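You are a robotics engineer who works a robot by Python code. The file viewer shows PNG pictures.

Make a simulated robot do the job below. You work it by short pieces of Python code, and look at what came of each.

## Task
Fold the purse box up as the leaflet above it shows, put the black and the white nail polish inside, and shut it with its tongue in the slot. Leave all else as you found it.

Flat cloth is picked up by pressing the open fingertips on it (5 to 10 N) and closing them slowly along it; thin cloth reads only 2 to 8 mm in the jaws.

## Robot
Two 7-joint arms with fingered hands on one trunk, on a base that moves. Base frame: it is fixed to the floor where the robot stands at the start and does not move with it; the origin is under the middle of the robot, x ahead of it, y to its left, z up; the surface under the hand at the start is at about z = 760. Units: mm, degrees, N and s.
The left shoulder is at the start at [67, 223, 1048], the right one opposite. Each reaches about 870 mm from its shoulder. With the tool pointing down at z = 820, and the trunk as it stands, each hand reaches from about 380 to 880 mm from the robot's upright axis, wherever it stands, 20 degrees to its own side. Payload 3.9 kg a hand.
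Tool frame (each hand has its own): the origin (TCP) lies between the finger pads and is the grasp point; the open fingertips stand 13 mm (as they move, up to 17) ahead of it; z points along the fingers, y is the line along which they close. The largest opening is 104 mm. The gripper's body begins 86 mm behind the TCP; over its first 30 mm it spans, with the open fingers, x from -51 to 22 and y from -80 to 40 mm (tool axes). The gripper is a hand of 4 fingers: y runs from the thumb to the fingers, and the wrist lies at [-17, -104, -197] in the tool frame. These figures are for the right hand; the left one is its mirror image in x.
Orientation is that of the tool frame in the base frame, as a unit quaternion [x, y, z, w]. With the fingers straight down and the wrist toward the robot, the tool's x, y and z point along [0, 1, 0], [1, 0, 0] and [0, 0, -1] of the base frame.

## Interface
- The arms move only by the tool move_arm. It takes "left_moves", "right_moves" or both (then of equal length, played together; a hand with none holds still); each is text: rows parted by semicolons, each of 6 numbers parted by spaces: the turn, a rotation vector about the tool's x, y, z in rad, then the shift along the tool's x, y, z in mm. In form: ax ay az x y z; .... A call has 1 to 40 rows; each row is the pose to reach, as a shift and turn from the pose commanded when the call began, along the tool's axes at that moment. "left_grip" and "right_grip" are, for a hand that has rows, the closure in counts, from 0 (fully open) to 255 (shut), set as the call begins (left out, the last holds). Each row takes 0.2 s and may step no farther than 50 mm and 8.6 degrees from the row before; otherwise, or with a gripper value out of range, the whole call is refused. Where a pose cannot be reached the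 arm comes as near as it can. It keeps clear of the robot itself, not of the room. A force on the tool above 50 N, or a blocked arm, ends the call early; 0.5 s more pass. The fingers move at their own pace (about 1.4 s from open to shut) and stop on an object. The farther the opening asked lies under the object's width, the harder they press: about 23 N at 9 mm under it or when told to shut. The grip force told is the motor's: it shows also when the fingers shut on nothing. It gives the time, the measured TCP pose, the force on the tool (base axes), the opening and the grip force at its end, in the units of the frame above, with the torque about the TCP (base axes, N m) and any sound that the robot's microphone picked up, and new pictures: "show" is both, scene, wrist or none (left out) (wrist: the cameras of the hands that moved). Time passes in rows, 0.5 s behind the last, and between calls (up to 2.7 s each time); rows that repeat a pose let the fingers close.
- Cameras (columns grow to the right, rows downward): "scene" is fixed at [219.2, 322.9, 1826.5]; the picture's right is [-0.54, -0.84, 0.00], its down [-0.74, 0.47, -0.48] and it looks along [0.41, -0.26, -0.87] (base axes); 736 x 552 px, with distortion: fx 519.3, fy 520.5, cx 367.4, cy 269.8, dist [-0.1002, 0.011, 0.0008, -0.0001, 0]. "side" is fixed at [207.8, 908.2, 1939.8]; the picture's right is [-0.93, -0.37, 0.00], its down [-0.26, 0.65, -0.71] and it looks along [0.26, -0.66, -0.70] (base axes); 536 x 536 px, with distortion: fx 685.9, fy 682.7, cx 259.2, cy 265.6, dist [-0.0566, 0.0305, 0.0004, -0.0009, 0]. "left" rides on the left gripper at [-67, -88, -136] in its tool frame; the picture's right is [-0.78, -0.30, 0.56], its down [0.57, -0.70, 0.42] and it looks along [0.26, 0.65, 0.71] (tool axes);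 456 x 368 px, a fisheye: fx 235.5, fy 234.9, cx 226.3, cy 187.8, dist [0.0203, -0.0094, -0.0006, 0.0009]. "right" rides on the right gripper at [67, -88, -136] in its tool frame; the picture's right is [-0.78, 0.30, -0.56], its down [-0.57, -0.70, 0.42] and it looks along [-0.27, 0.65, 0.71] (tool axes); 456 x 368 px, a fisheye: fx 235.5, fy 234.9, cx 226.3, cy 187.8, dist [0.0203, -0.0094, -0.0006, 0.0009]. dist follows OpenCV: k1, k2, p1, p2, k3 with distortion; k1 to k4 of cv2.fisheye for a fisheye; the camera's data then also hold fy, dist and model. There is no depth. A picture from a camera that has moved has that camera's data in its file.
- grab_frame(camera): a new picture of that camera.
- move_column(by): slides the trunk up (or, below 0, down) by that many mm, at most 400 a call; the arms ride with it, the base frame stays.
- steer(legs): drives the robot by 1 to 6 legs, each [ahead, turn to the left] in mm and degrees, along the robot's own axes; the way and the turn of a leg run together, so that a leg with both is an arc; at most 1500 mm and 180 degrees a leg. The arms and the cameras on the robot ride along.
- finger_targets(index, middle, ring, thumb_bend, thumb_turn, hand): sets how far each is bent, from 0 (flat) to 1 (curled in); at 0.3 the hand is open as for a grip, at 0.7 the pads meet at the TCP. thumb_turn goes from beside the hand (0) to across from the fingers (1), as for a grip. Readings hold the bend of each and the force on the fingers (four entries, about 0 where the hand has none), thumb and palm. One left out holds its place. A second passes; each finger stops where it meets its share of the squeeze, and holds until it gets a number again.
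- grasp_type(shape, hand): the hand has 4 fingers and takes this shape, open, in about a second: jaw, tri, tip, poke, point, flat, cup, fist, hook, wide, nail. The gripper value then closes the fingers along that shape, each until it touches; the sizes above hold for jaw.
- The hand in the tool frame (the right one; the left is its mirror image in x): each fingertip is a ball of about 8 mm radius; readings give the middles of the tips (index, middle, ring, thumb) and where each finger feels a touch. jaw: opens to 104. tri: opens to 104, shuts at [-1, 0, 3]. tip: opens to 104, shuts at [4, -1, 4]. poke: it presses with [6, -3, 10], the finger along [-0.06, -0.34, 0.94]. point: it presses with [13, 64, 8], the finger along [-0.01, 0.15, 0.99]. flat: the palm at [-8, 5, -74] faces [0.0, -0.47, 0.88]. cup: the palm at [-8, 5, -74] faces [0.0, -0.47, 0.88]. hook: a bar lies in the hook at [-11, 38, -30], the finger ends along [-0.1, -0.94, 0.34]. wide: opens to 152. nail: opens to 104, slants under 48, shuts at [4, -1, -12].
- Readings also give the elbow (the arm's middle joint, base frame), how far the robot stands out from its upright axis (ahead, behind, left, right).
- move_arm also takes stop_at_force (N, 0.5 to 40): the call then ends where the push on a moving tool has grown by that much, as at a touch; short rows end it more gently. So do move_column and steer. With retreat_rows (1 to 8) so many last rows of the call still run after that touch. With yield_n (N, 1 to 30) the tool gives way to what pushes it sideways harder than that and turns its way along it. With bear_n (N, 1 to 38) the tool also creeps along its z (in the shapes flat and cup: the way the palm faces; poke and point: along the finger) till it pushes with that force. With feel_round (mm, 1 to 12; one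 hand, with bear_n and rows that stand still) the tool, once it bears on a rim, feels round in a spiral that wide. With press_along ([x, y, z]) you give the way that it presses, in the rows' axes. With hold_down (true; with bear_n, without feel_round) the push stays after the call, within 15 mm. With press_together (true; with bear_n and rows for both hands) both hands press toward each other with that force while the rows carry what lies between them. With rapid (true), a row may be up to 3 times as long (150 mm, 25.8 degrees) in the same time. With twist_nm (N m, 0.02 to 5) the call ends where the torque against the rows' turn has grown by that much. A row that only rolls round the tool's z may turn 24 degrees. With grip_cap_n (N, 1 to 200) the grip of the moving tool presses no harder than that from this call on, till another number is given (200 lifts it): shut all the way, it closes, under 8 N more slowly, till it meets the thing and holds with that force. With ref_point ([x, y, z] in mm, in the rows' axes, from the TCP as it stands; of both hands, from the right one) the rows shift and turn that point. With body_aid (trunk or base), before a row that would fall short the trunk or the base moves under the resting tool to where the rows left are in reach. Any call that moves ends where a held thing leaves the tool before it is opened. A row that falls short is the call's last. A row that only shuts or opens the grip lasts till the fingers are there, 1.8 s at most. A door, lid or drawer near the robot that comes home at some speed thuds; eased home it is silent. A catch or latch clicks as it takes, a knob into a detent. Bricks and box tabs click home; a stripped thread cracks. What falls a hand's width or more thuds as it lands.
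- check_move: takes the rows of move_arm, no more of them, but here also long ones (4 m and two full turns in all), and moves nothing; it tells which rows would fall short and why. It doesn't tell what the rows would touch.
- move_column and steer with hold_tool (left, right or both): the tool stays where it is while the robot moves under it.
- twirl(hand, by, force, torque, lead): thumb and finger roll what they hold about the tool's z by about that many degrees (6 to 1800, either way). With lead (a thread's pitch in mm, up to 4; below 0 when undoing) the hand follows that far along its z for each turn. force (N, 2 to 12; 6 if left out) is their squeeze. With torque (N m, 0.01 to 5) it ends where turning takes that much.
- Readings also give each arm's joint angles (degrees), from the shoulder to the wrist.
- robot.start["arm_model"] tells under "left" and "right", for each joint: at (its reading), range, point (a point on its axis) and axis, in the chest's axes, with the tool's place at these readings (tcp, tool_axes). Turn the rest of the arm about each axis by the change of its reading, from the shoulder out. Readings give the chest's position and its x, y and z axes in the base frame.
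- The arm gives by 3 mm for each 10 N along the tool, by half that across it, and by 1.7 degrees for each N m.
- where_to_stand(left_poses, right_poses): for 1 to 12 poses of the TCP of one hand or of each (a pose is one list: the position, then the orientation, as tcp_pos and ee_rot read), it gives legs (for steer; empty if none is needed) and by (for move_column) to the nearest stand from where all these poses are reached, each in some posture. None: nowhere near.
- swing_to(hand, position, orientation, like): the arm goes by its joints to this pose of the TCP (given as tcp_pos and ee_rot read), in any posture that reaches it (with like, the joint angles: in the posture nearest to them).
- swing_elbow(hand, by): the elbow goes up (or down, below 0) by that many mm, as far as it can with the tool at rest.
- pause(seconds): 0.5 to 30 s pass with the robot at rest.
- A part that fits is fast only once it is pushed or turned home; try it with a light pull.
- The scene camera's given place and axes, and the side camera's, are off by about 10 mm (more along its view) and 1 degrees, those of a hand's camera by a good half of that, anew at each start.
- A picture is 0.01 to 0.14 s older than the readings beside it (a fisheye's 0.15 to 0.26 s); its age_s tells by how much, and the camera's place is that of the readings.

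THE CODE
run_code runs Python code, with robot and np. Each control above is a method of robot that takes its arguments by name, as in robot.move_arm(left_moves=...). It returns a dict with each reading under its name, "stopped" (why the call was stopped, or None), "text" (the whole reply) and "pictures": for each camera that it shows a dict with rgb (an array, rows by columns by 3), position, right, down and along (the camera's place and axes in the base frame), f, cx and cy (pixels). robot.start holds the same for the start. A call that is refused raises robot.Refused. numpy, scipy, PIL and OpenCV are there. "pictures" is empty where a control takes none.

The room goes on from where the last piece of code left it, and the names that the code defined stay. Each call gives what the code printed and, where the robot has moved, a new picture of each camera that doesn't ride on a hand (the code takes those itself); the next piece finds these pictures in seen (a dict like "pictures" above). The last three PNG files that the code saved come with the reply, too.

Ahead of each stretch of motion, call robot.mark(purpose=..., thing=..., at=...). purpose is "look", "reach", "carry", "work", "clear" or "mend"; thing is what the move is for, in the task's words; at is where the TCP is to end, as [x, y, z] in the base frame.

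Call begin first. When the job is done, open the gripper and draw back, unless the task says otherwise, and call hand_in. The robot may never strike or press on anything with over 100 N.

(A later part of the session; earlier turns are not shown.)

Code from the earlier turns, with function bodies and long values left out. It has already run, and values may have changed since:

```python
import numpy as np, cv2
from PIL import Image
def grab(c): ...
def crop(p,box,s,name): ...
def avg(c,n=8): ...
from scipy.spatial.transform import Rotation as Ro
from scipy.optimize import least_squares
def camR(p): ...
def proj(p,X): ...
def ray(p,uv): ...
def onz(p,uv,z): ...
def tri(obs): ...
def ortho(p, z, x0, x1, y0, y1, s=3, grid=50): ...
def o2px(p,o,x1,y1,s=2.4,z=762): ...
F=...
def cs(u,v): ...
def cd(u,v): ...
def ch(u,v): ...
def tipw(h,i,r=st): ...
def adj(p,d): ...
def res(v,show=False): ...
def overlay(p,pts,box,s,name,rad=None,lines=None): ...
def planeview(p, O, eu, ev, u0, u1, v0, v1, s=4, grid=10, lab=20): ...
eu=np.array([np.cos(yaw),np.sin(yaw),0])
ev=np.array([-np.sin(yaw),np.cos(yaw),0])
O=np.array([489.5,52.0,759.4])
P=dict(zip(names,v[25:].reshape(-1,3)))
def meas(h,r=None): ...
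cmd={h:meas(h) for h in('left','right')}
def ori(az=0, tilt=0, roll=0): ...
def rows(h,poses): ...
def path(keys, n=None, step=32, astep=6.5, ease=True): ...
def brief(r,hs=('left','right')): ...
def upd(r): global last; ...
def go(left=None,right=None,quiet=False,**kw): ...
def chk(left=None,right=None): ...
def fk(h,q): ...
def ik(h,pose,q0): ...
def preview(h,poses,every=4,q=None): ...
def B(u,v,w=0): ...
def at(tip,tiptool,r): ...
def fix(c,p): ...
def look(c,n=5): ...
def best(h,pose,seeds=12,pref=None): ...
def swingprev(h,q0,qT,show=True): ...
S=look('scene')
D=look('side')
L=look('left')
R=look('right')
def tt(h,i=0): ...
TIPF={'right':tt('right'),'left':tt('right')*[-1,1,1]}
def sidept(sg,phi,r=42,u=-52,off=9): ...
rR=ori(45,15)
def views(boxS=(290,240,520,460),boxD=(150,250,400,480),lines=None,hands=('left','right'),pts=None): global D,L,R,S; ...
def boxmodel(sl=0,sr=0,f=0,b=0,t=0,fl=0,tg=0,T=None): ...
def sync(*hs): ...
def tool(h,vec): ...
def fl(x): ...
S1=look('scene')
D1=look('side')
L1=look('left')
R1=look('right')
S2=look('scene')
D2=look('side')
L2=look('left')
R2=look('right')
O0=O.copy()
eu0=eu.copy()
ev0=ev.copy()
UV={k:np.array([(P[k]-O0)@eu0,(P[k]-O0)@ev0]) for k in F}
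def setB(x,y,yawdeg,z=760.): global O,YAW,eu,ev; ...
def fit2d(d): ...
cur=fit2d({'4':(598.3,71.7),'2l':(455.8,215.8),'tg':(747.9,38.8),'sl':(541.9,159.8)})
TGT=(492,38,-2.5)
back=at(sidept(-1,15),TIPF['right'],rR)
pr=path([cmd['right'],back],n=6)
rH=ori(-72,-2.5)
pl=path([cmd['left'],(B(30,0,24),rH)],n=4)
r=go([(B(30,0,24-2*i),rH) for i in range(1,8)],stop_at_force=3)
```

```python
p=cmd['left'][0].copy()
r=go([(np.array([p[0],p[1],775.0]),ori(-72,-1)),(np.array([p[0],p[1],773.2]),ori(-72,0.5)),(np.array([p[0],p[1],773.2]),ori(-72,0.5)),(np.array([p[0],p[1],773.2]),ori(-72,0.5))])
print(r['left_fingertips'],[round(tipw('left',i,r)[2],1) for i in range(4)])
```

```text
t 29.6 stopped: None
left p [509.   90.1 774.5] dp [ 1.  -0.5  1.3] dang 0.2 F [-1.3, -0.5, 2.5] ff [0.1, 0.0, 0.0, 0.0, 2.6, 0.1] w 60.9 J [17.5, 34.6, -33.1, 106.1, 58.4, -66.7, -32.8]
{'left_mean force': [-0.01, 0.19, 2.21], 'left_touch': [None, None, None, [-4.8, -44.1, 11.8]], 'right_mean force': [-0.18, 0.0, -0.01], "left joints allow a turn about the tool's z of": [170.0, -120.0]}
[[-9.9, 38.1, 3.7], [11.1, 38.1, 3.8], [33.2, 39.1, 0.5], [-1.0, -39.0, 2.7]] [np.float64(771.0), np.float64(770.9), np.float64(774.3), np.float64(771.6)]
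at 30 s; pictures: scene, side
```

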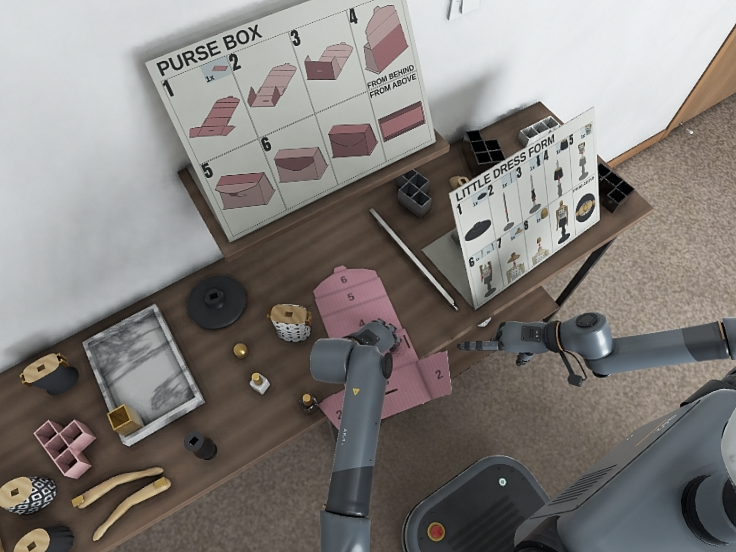

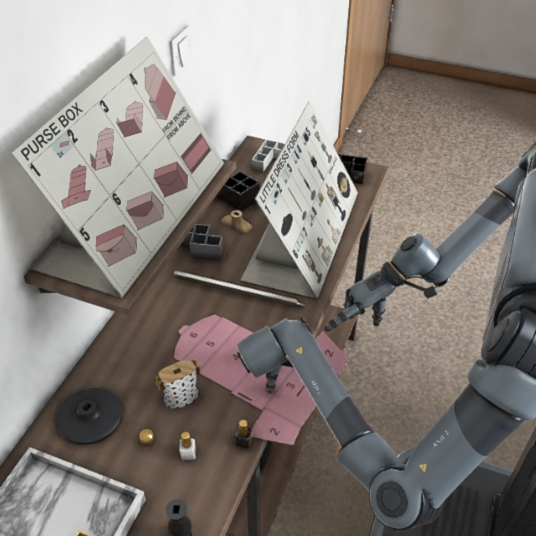

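```python
p=np.array([p[0],p[1],772.2]); rel=np.array([(p-O)@eu,(p-O)@ev]); y0=YAW
setB(*TGT,z=761.5)
pe=B(*rel); pe[2]=772.2; azH=-72+(TGT[2]-y0)
pl=[(p,ori(-72,0))]+path([(p,ori(-72,0)),(pe,ori(azH,0))],n=8)+[(pe,ori(azH,0))]
r=go(pl)
print(r['left_fingertips'])
views(lines=boxmodel(sr=40))
```

```text
t 32.1 stopped: None
left p [521.9  37.4 774.1] dp [-0.23  0.07  1.9 ] dang 0.6 F [-1.2, 0.7, 4.4] ff [0.0, 4.3, 0.0, 0.1, 0.1, 0.1] w 61.8 J [19.7, 27.2, -37.7, 103.5, 45.1, -64.4, -18.3]
{'left_touch': [None, [10.4, 38.3, 13.1], None, None], "left joints allow a turn about the tool's z of": [180.0, -90.0]}
[[-9.9, 38.1, 3.7], [10.5, 39.5, 4.5], [33.2, 39.1, 0.5], [-0.4, -39.0, 2.5]]
at 32 s; pictures: scene, side, a.png, b.png, c.png
```

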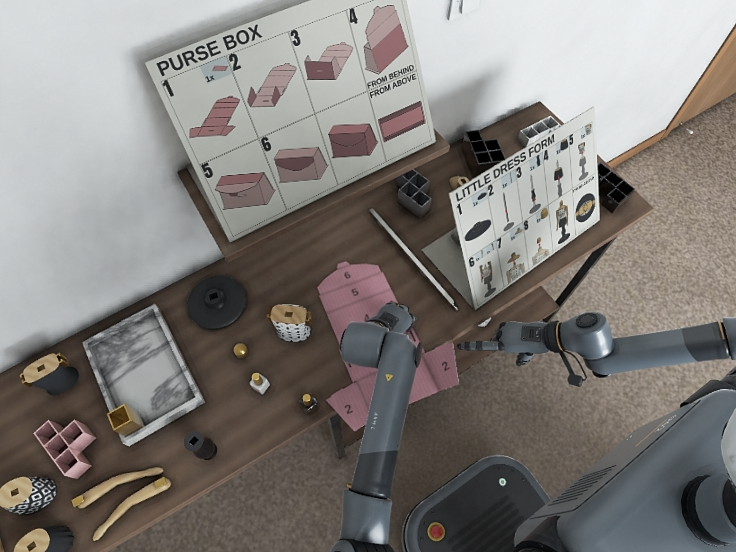

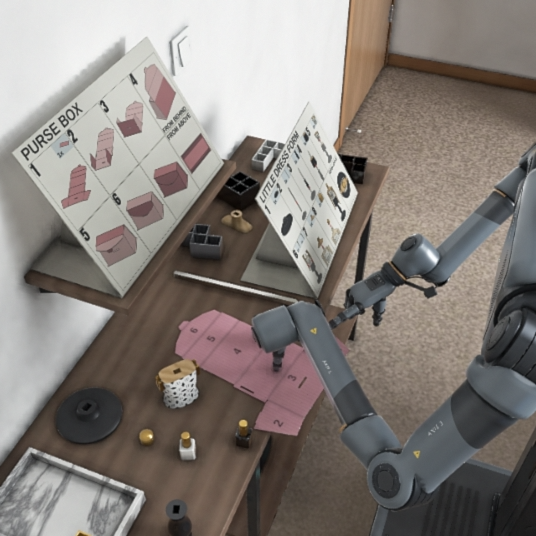

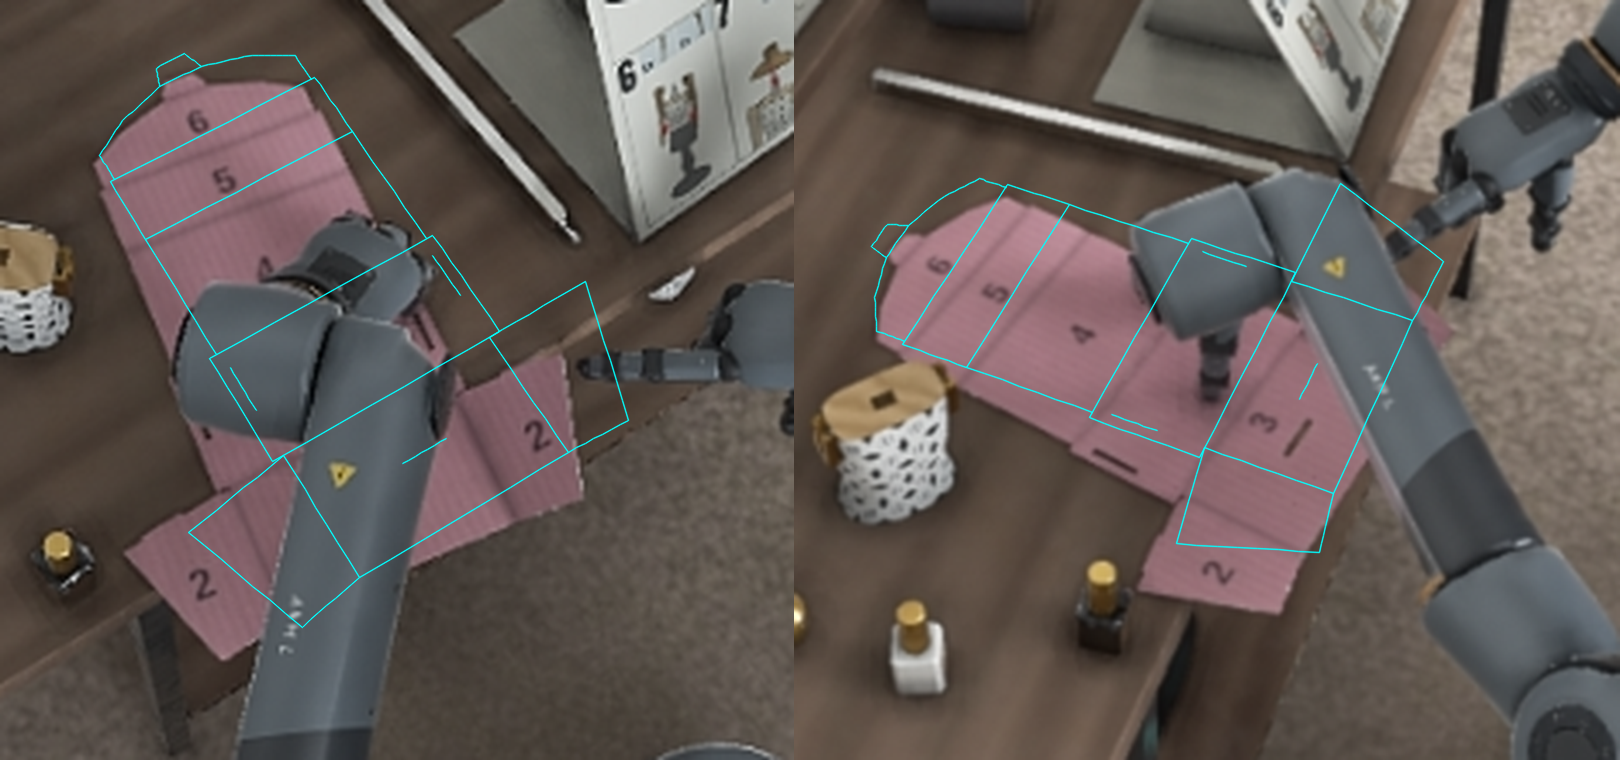

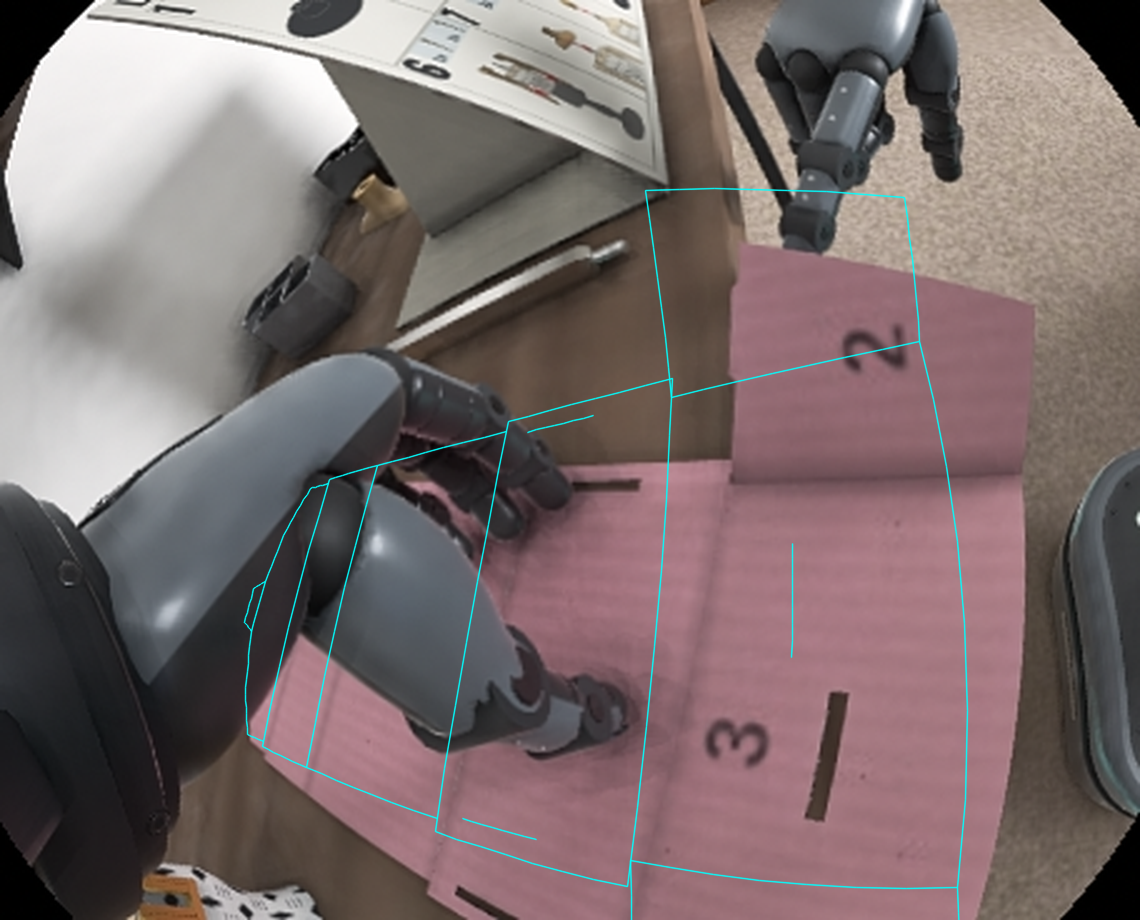

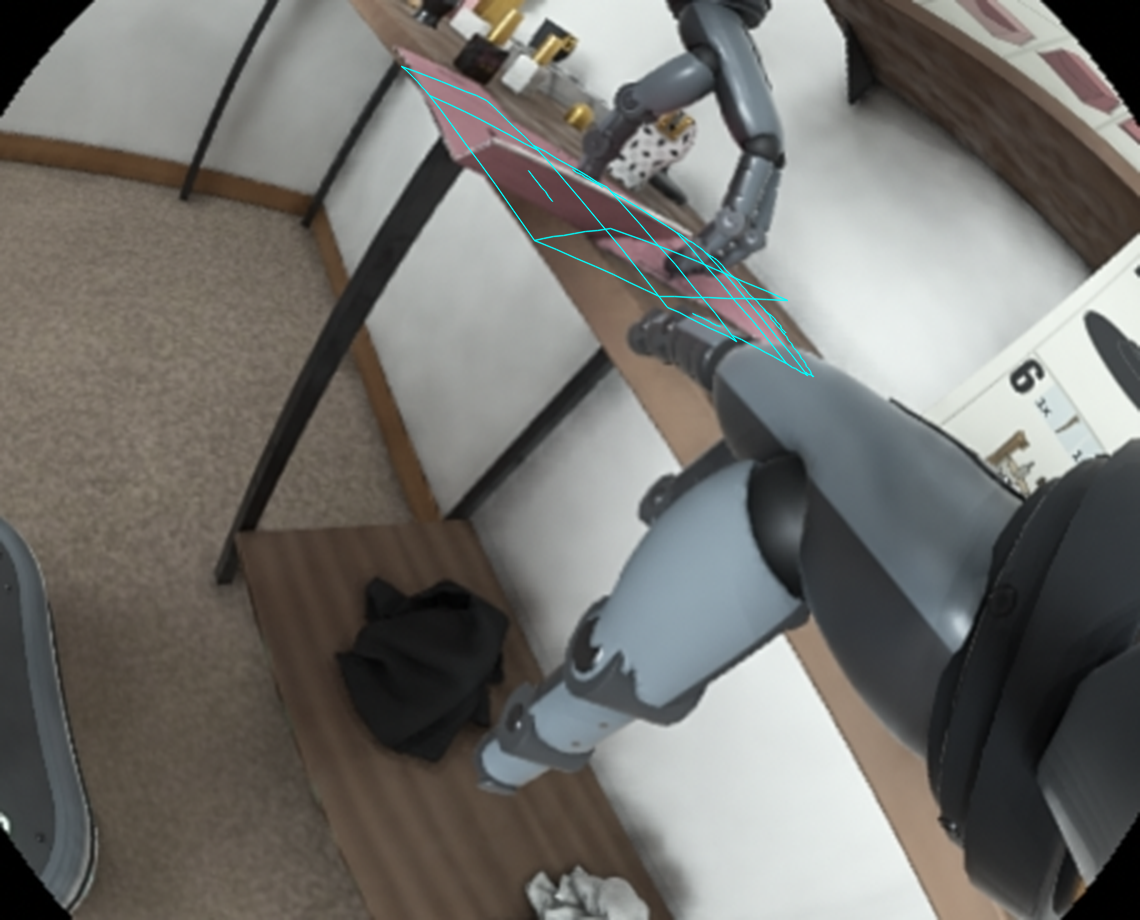

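```python
from scipy.spatial import cKDTree
import scipy.ndimage as ndi
def pinkness(rgb):
    a=rgb.astype(float); return ((a[...,0]+a[...,2])/2-a[...,1])/(a.mean(2)+12)
def pinkpts(p,roi=None):
    k=4; pk=pinkness(p['rgb']); a=p['rgb'].astype(float)
    m0=(pk>0.085)&(a[...,0]-a[...,1]>12)
    up=cv2.resize(((a[...,0]+a[...,2])/2-a[...,1]).astype(np.float32),None,fx=k,fy=k,interpolation=cv2.INTER_CUBIC)
    lvl=cv2.dilate(cv2.GaussianBlur(up,(0,0),3),np.ones((13,13),np.uint8))
    m=((up>0.5*lvl)&(cv2.resize(cv2.dilate(m0.astype(np.uint8),np.ones((3,3),np.uint8)),None,fx=k,fy=k,interpolation=cv2.INTER_NEAREST)>0)&(up>7)).astype(np.uint8)
    cs_,_=cv2.findContours(m,cv2.RETR_EXTERNAL,cv2.CHAIN_APPROX_NONE)
    pts=[c[::4,0,:] for c in cs_ if cv2.contourArea(c)>60*k*k]
    if not pts: return np.zeros((0,2))
    pts=(np.vstack(pts)+.5)/k-.5
    rob=((a[...,2]>=a[...,0]-4)&(a.mean(2)<165))|(a.mean(2)<38)
    rob=cv2.dilate(rob.astype(np.uint8),np.ones((5,5),np.uint8))
    ij=np.clip(np.round(pts).astype(int),0,[a.shape[1]-1,a.shape[0]-1])
    return pts[rob[ij[:,1],ij[:,0]]==0]
def Tof(s):
    Rm=(Ro.from_euler('z',s['yaw'],degrees=True)*Ro.from_euler('y',-s.get('pitch',0),degrees=True)*Ro.from_euler('x',s.get('roll',0),degrees=True)).as_matrix()
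    o=np.array([s['x'],s['y'],s['z']]); return lambda u,v,w=0:o+Rm@np.array([u,v,w],float)
def mod(s): return boxmodel(*[s[k] for k in('sl','sr','f','b','t','fl','tg')],T=Tof(s))
def segs(s,n=6):
    A=[]
    for ln in mod(s):
        if len(ln)==2: continue
        ln=np.array(ln)
        for a,b in zip(ln[:-1],ln[1:]): A.append(a+(b-a)*np.linspace(0,1,n+1)[:,None])
    return np.array(A)
def fitbox(s,free,pics,gates=(12,6,3,2,1.5),verbose=True):
    s=dict(s); PT=[pinkpts(p) for p in pics]
    def dist(p,pts,sg,idx=None):
        q=proj(p,sg); a=q[:,:-1].reshape(-1,2); b=q[:,1:].reshape(-1,2)
        if idx is None:
            d=b-a; t=np.clip(((pts[:,None]-a)*d).sum(2)/np.maximum((d*d).sum(1),1e-9),0,1)
            D_=np.linalg.norm(pts[:,None]-a-t[...,None]*d,axis=2); return D_.argmin(1),D_.min(1)
        a=a[idx];d=b[idx]-a; d=d/np.maximum(np.linalg.norm(d,axis=1,keepdims=True),1e-9)
        return (pts[:,0]-a[:,0])*d[:,1]-(pts[:,1]-a[:,1])*d[:,0]
    for g in gates:
        sg=segs(s); M=[]
        for p,pts in zip(pics,PT):
            if len(pts)==0: continue
            i,d=dist(p,pts,sg); gg=g*(1.5 if p['model']=='fisheye' else 1); M.append((p,pts[d<gg],i[d<gg],gg))
        x0=np.array([s[k] for k in free],float)
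        def f(x):
            sg=segs({**s,**dict(zip(free,x))}); return np.concatenate([dist(p,pts,sg,i)/gg*2 for p,pts,i,gg in M]+[(x-x0)*.03])
        so=least_squares(f,x0,loss='cauchy',diff_step=1e-4,x_scale=1.0); s.update(zip(free,[float(a) for a in so.x]))
    if verbose: print({k:round(s[k],1) for k in free},[(p['name'],len(pts)) for p,pts,i,gg in M])
    return s
def redraw(s,boxS=(290,240,520,460),boxD=(150,250,400,480),hands=('left','right')):
    lines=mod(s) if s else None
    a=overlay(S,[],boxS,760/(boxS[3]-boxS[1]),None,8,lines); b=overlay(D,[],boxD,760/(boxD[3]-boxD[1]),None,8,lines)
    hh=min(len(a),len(b)); Image.fromarray(np.hstack([a[:hh],b[:hh]])).save('a.png')
    if 'left' in hands: overlay(L,[],(0,0,456,368),2.5,'b.png',8,lines)
    if 'right' in hands: overlay(R,[],(0,0,456,368),2.5,'c.png',8,lines)
def snap():
    global S,D,L,R
    look('scene',1); look('side',1)
    D=look('side');L=look('left');R=look('right');S=look('scene')
bx=dict(x=480,y=76,z=761,yaw=-10,sl=0,sr=40,f=0,b=0,t=0,fl=0,tg=0)
snap()
bx=fitbox(bx,['x','y','yaw','sr','z'],[S,D,L,R])
for p in (S,D,L): fitbox(bx,['x','y','yaw','sr'],[p])
redraw(bx,hands=('left',))
```

```text
{'x': 482.1, 'y': 75.9, 'yaw': -10.2, 'sr': 35.9, 'z': 760.8} [('scene', 369), ('side', 303), ('left', 607), ('right', 269)]
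{'x': 482.9, 'y': 76.9, 'yaw': -10.2, 'sr': 34.6} [('scene', 374)]
{'x': 482.6, 'y': 78.1, 'yaw': -10.4, 'sr': 35.5} [('side', 321)]
{'x': 481.9, 'y': 74.8, 'yaw': -10.3, 'sr': 33.2} [('left', 599)]
at 32 s; pictures: a.png, b.png
```

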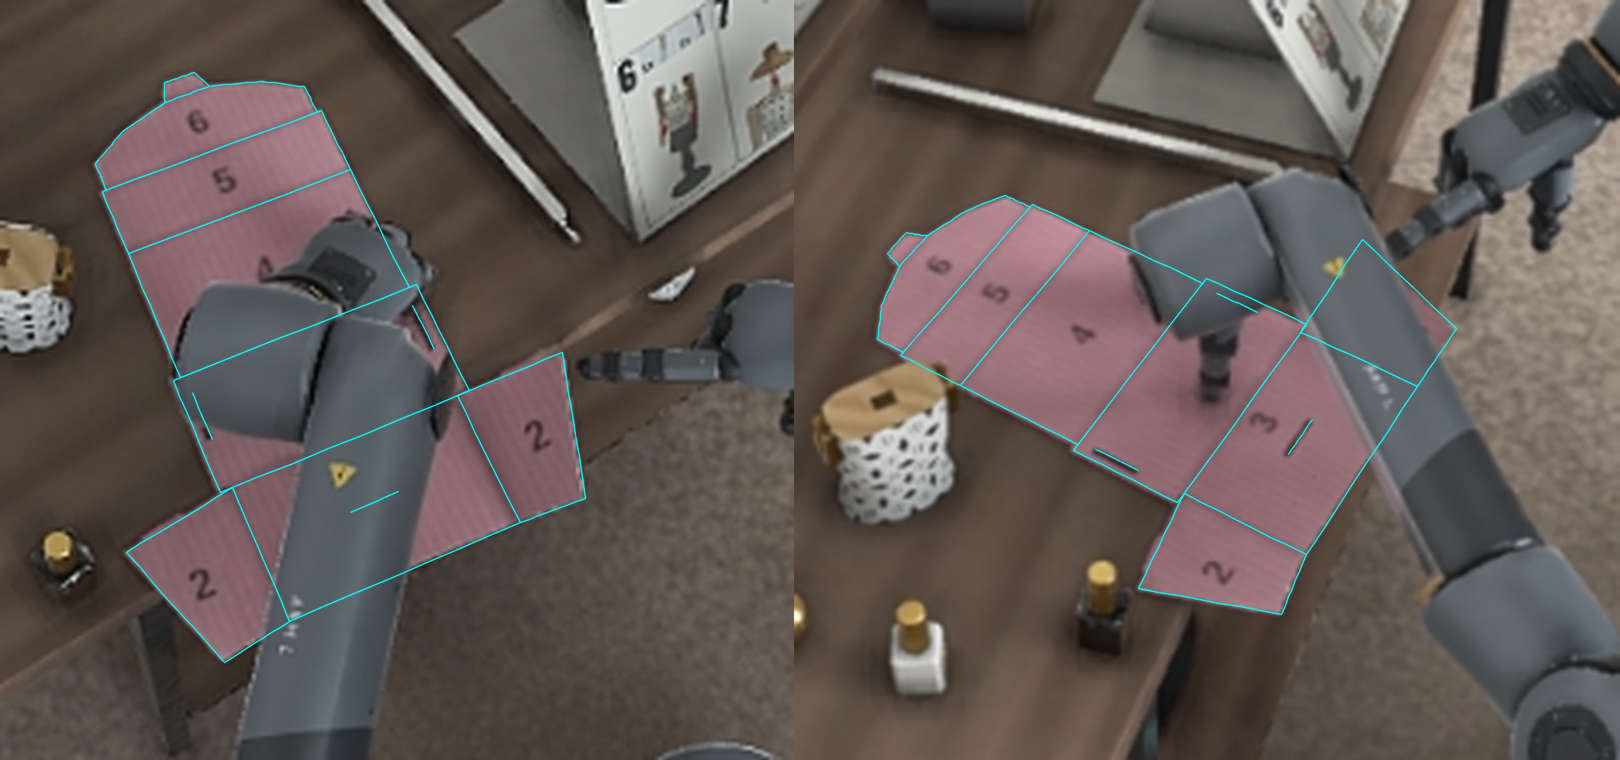

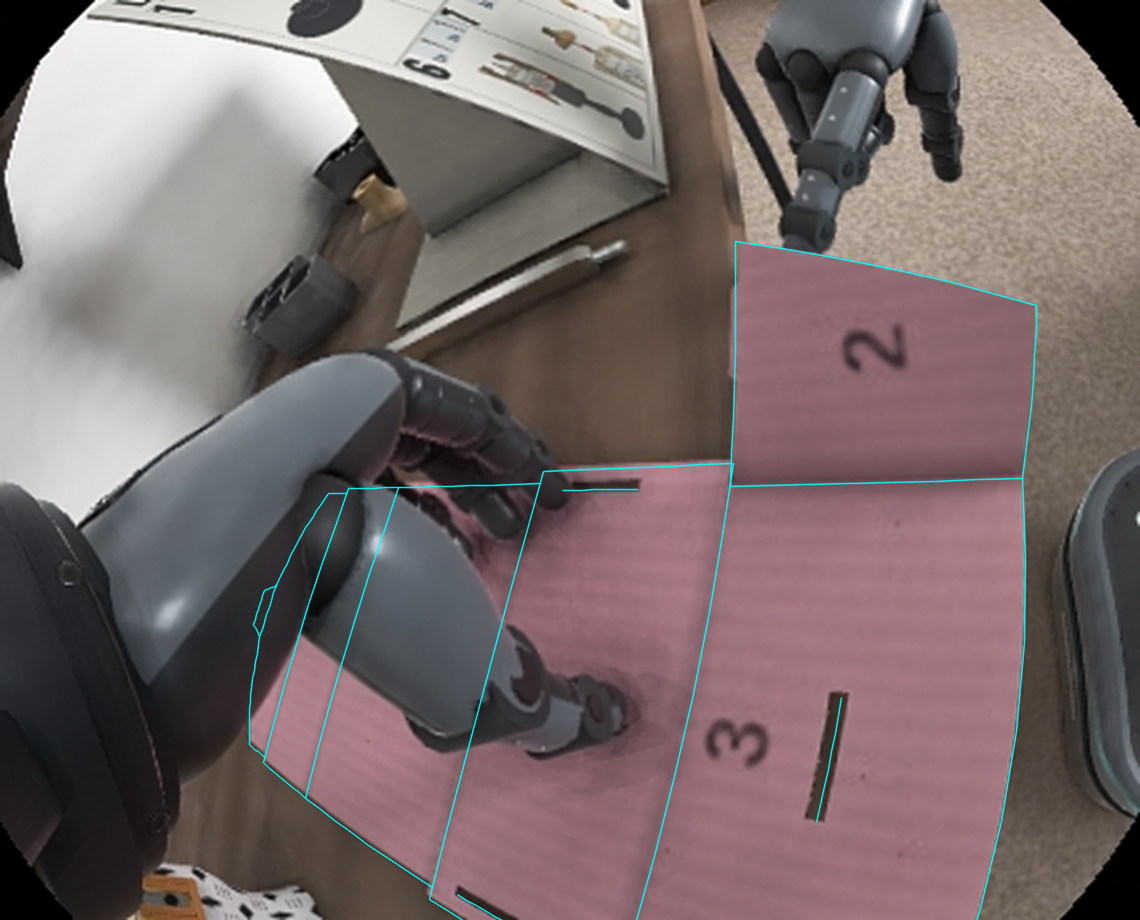

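```python
setB(482.3,76.2,-10.3,761)
robot.mark(purpose='work',thing='purse box: fold the right side flap (2) up',at=fl(at(sidept(-1,105),TIPF['right'],rR)[0]))
pe2=pe.copy(); pe2[2]=770.8
pl=[(pe2,ori(azH,0.8))]
pr=path([cmd['right'],at(sidept(-1,22,40,-52,10),TIPF['right'],rR)],n=3)+[at(sidept(-1,a,40,-52,10),TIPF['right'],rR) for a in np.linspace(30,80,7)]
r=go(pl,pr); print(r['right_fingertips'][0],r['left_fingertips'])
snap(); bx=fitbox({**bx,'sr':80},['x','y','yaw','sr','f'],[S,D,L,R]); redraw(bx)
```

```text
t 34.6 stopped: None
left p [521.9  37.6 773.6] dp [-0.23  0.27  2.8 ] dang 0.6 F [0.6, -0.2, 4.2] ff [0.0, 0.2, 0.1, 0.1, 5.0, 0.0] w 61.2 J [19.7, 27.2, -37.6, 103.4, 45.5, -64.4, -18.5]
right p [366.4 -77.8 750.2] dp [-0.27 -0.04 -0.1 ] dang 0.2 F [0.0, -1.3, -0.7] ff [0.9, 0.0, 0.1, 0.1, 0.0, 0.0] w 145.7 J [3.3, 63.5, -65.3, 123.8, -20.8, -23.5, 60.2]
{'left_touch': [None, None, None, [-2.8, -45.4, 11.9]], 'right_touch': [[22.3, 106.1, -26.6], None, None, None], "left joints allow a turn about the tool's z of": [180.0, -90.0], "right joints allow a turn about the tool's z of": [120.0, -230.0]}
[16.7, 96.9, -26.9] [[-9.9, 38.1, 3.7], [11.3, 38.0, 3.9], [33.2, 39.1, 0.5], [0.2, -40.0, 2.5]]
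{'x': 483.2, 'y': 79.4, 'yaw': -11.2, 'sr': 74.9, 'f': 0.5} [('scene', 314), ('side', 285), ('left', 599), ('right', 187)]
at 36 s; pictures: scene, side, a.png, b.png, c.png
```

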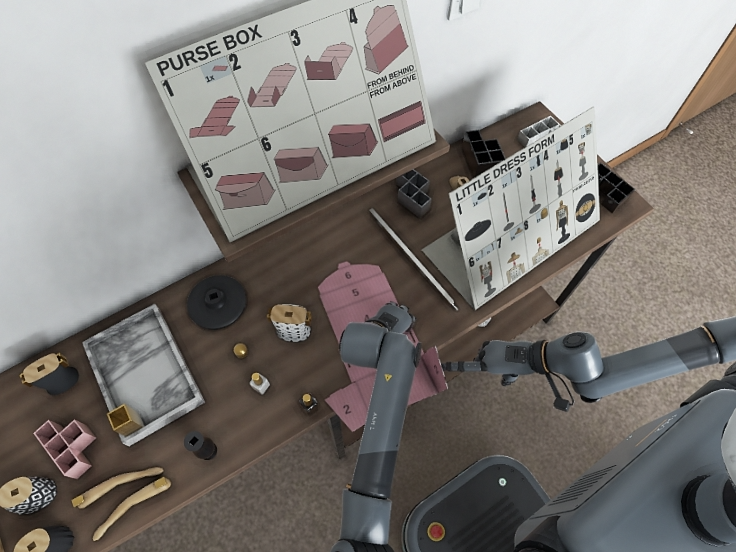

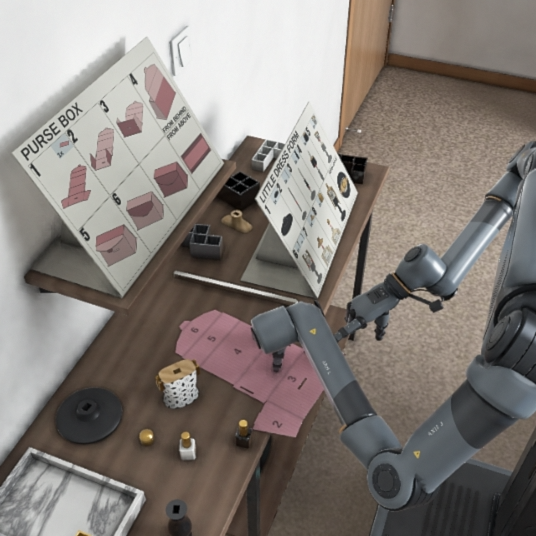

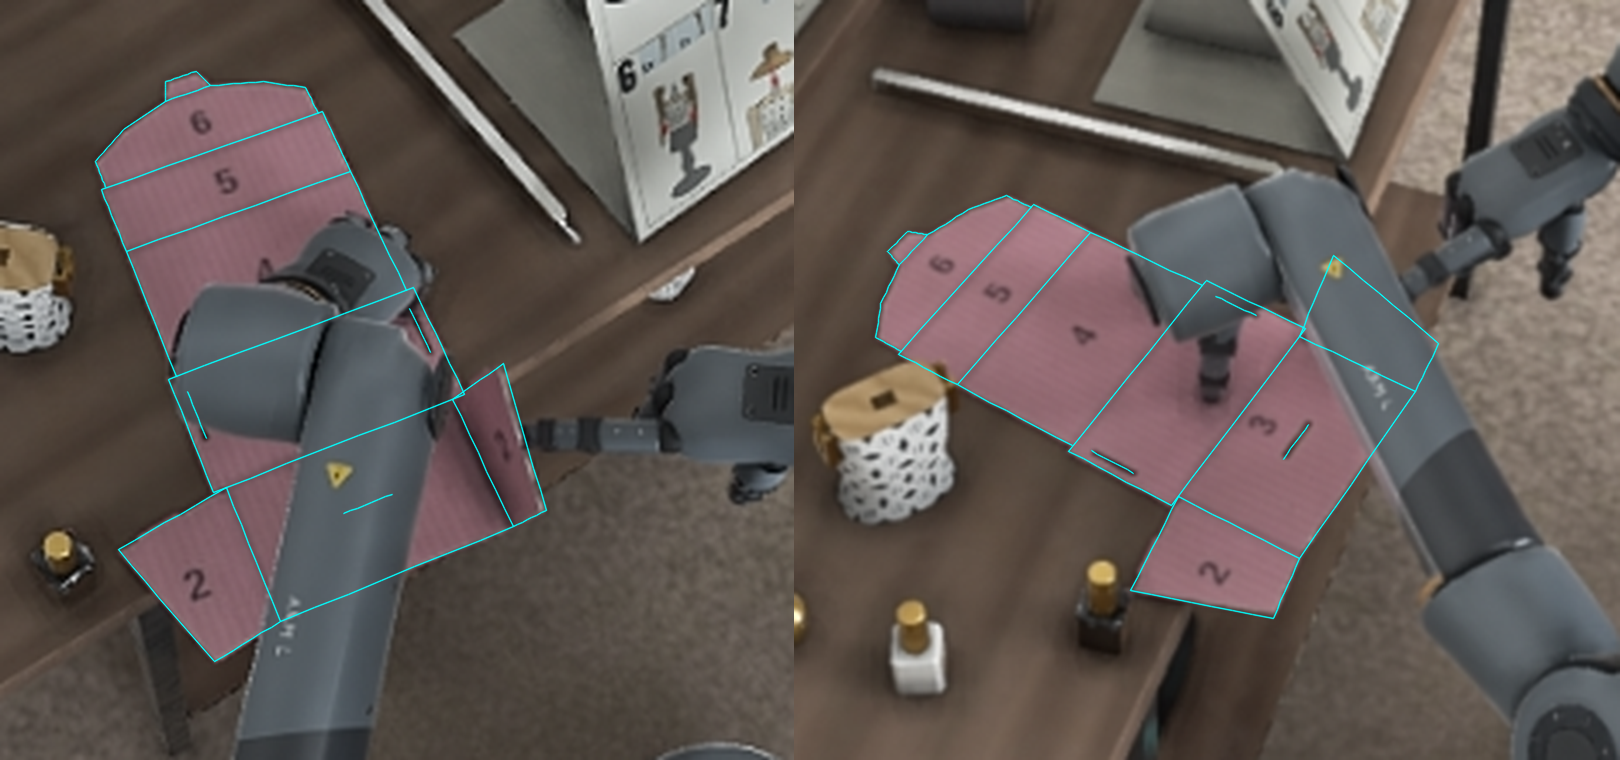

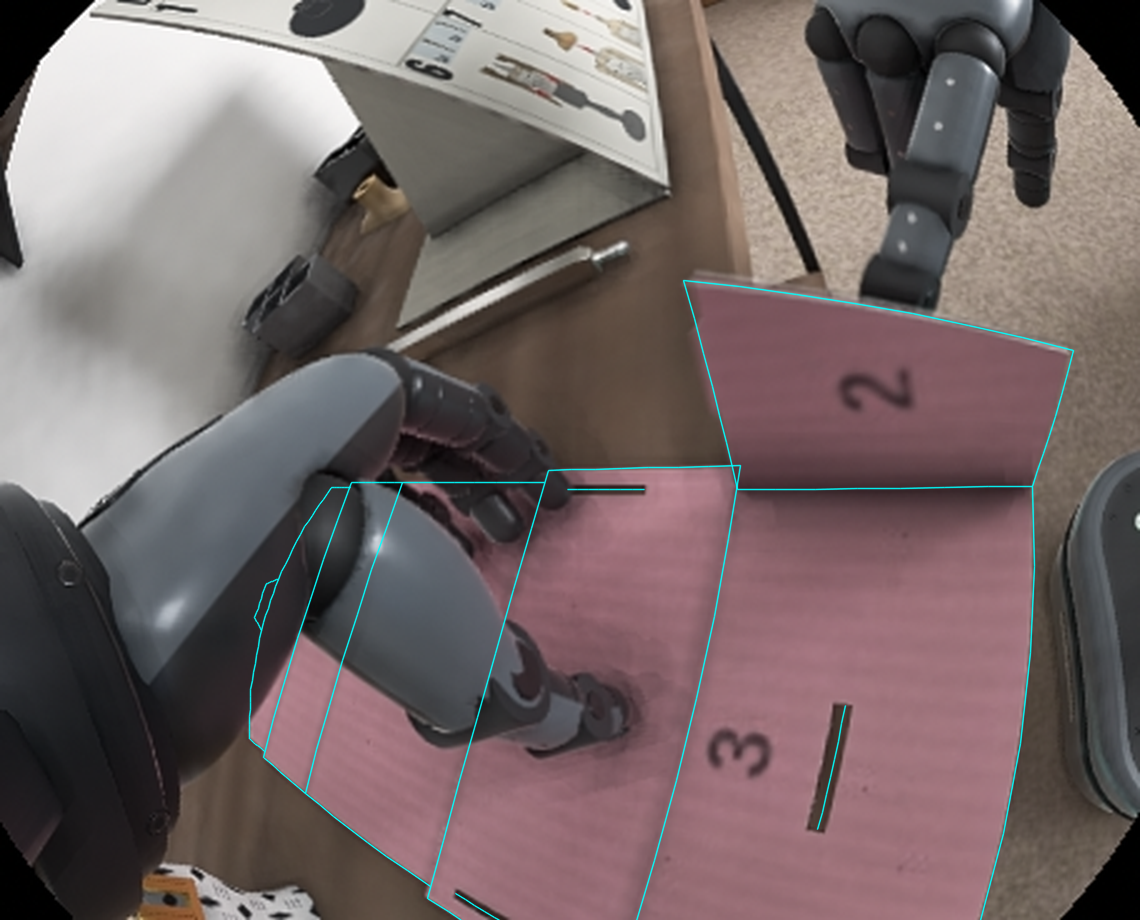

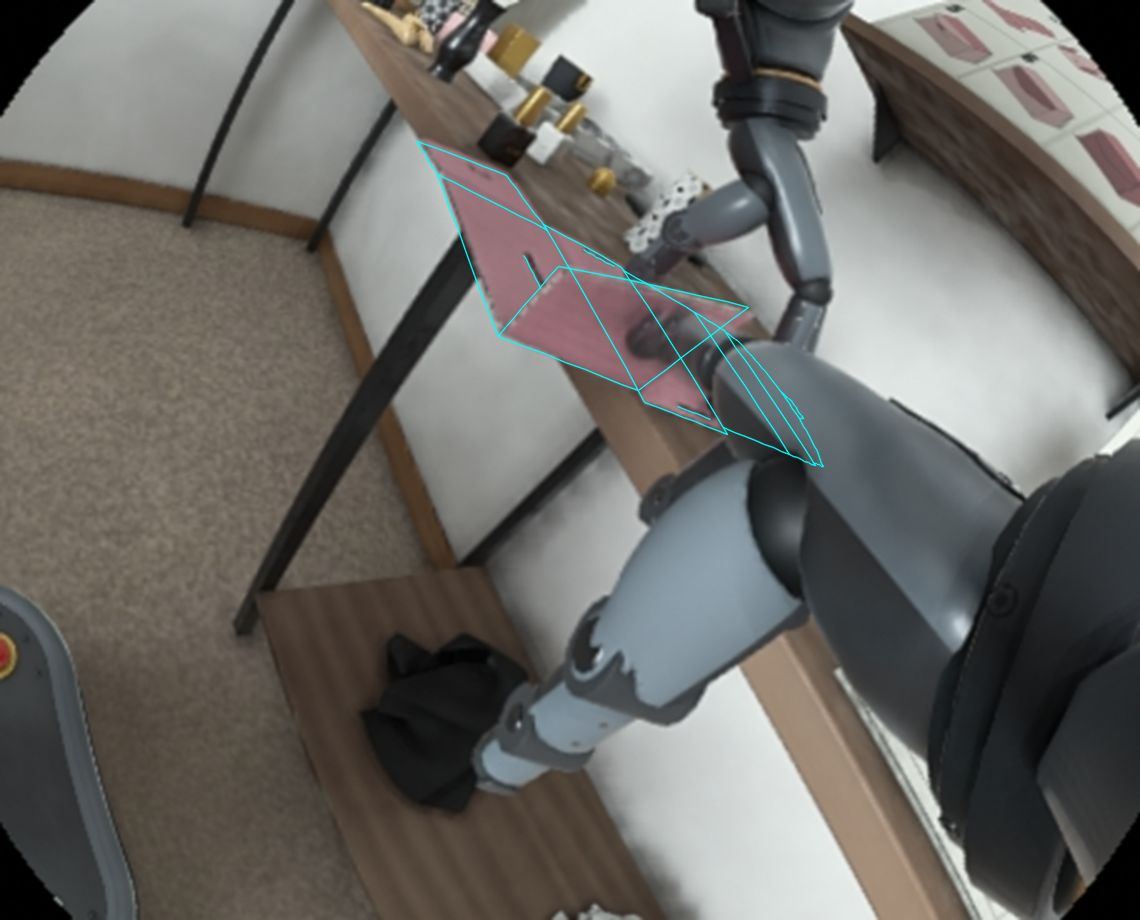

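```python
snap(); bx=fitbox(bx,['x','y','yaw','sr'],[S,D,L,R])
def useB(s): setB(s['x'],s['y'],s['yaw'],761)
useB(bx)
def inB(X): d=np.array(X)-O; return np.array([d@eu,d@ev,d[2]])
tp=inB(cmd['right'][0]+cmd['right'][1].apply(TIPF['right'])); print('tip cmd in box',tp)
a=np.radians(bx['sr']); print('off',(-tp[1]-75)*np.sin(a)-(tp[2]+1)*np.cos(a),'r',(-tp[1]-75)*np.cos(a)+(tp[2]+1)*np.sin(a))
```

```text
{'x': 483.3, 'y': 79.4, 'yaw': -11.2, 'sr': 80.2} [('scene', 313), ('side', 300), ('left', 579), ('right', 163)]
tip cmd in box [-50.88 -95.95  36.66]
off 14.226743764369008 r 40.67286383692373
at 37 s; pictures: none, as the robot has not moved
```

```python
for p in (S,L,R): fitbox(bx,['x','y','yaw','sr'],[p]); fitbox(bx,['sr'],[p])
overlay(L,[],(250,80,456,260),6,'a.png',8,mod(bx))
overlay(R,[],(150,60,350,220),6,'b.png',8,mod(bx))
overlay(S,[],(390,320,490,420),10,'c.png',8,mod(bx));
```

```text
{'x': 482.5, 'y': 79.3, 'yaw': -11.2, 'sr': 79.3} [('scene', 313)]
{'sr': 78.9} [('scene', 313)]
{'x': 483.4, 'y': 79.4, 'yaw': -11.2, 'sr': 80.2} [('left', 581)]
{'sr': 80.2} [('left', 578)]
{'x': 487.0, 'y': 78.3, 'yaw': -12.0, 'sr': 76.0} [('right', 194)]
{'sr': 75.2} [('right', 193)]
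at 37 s; pictures: a.png, b.png, c.png
```

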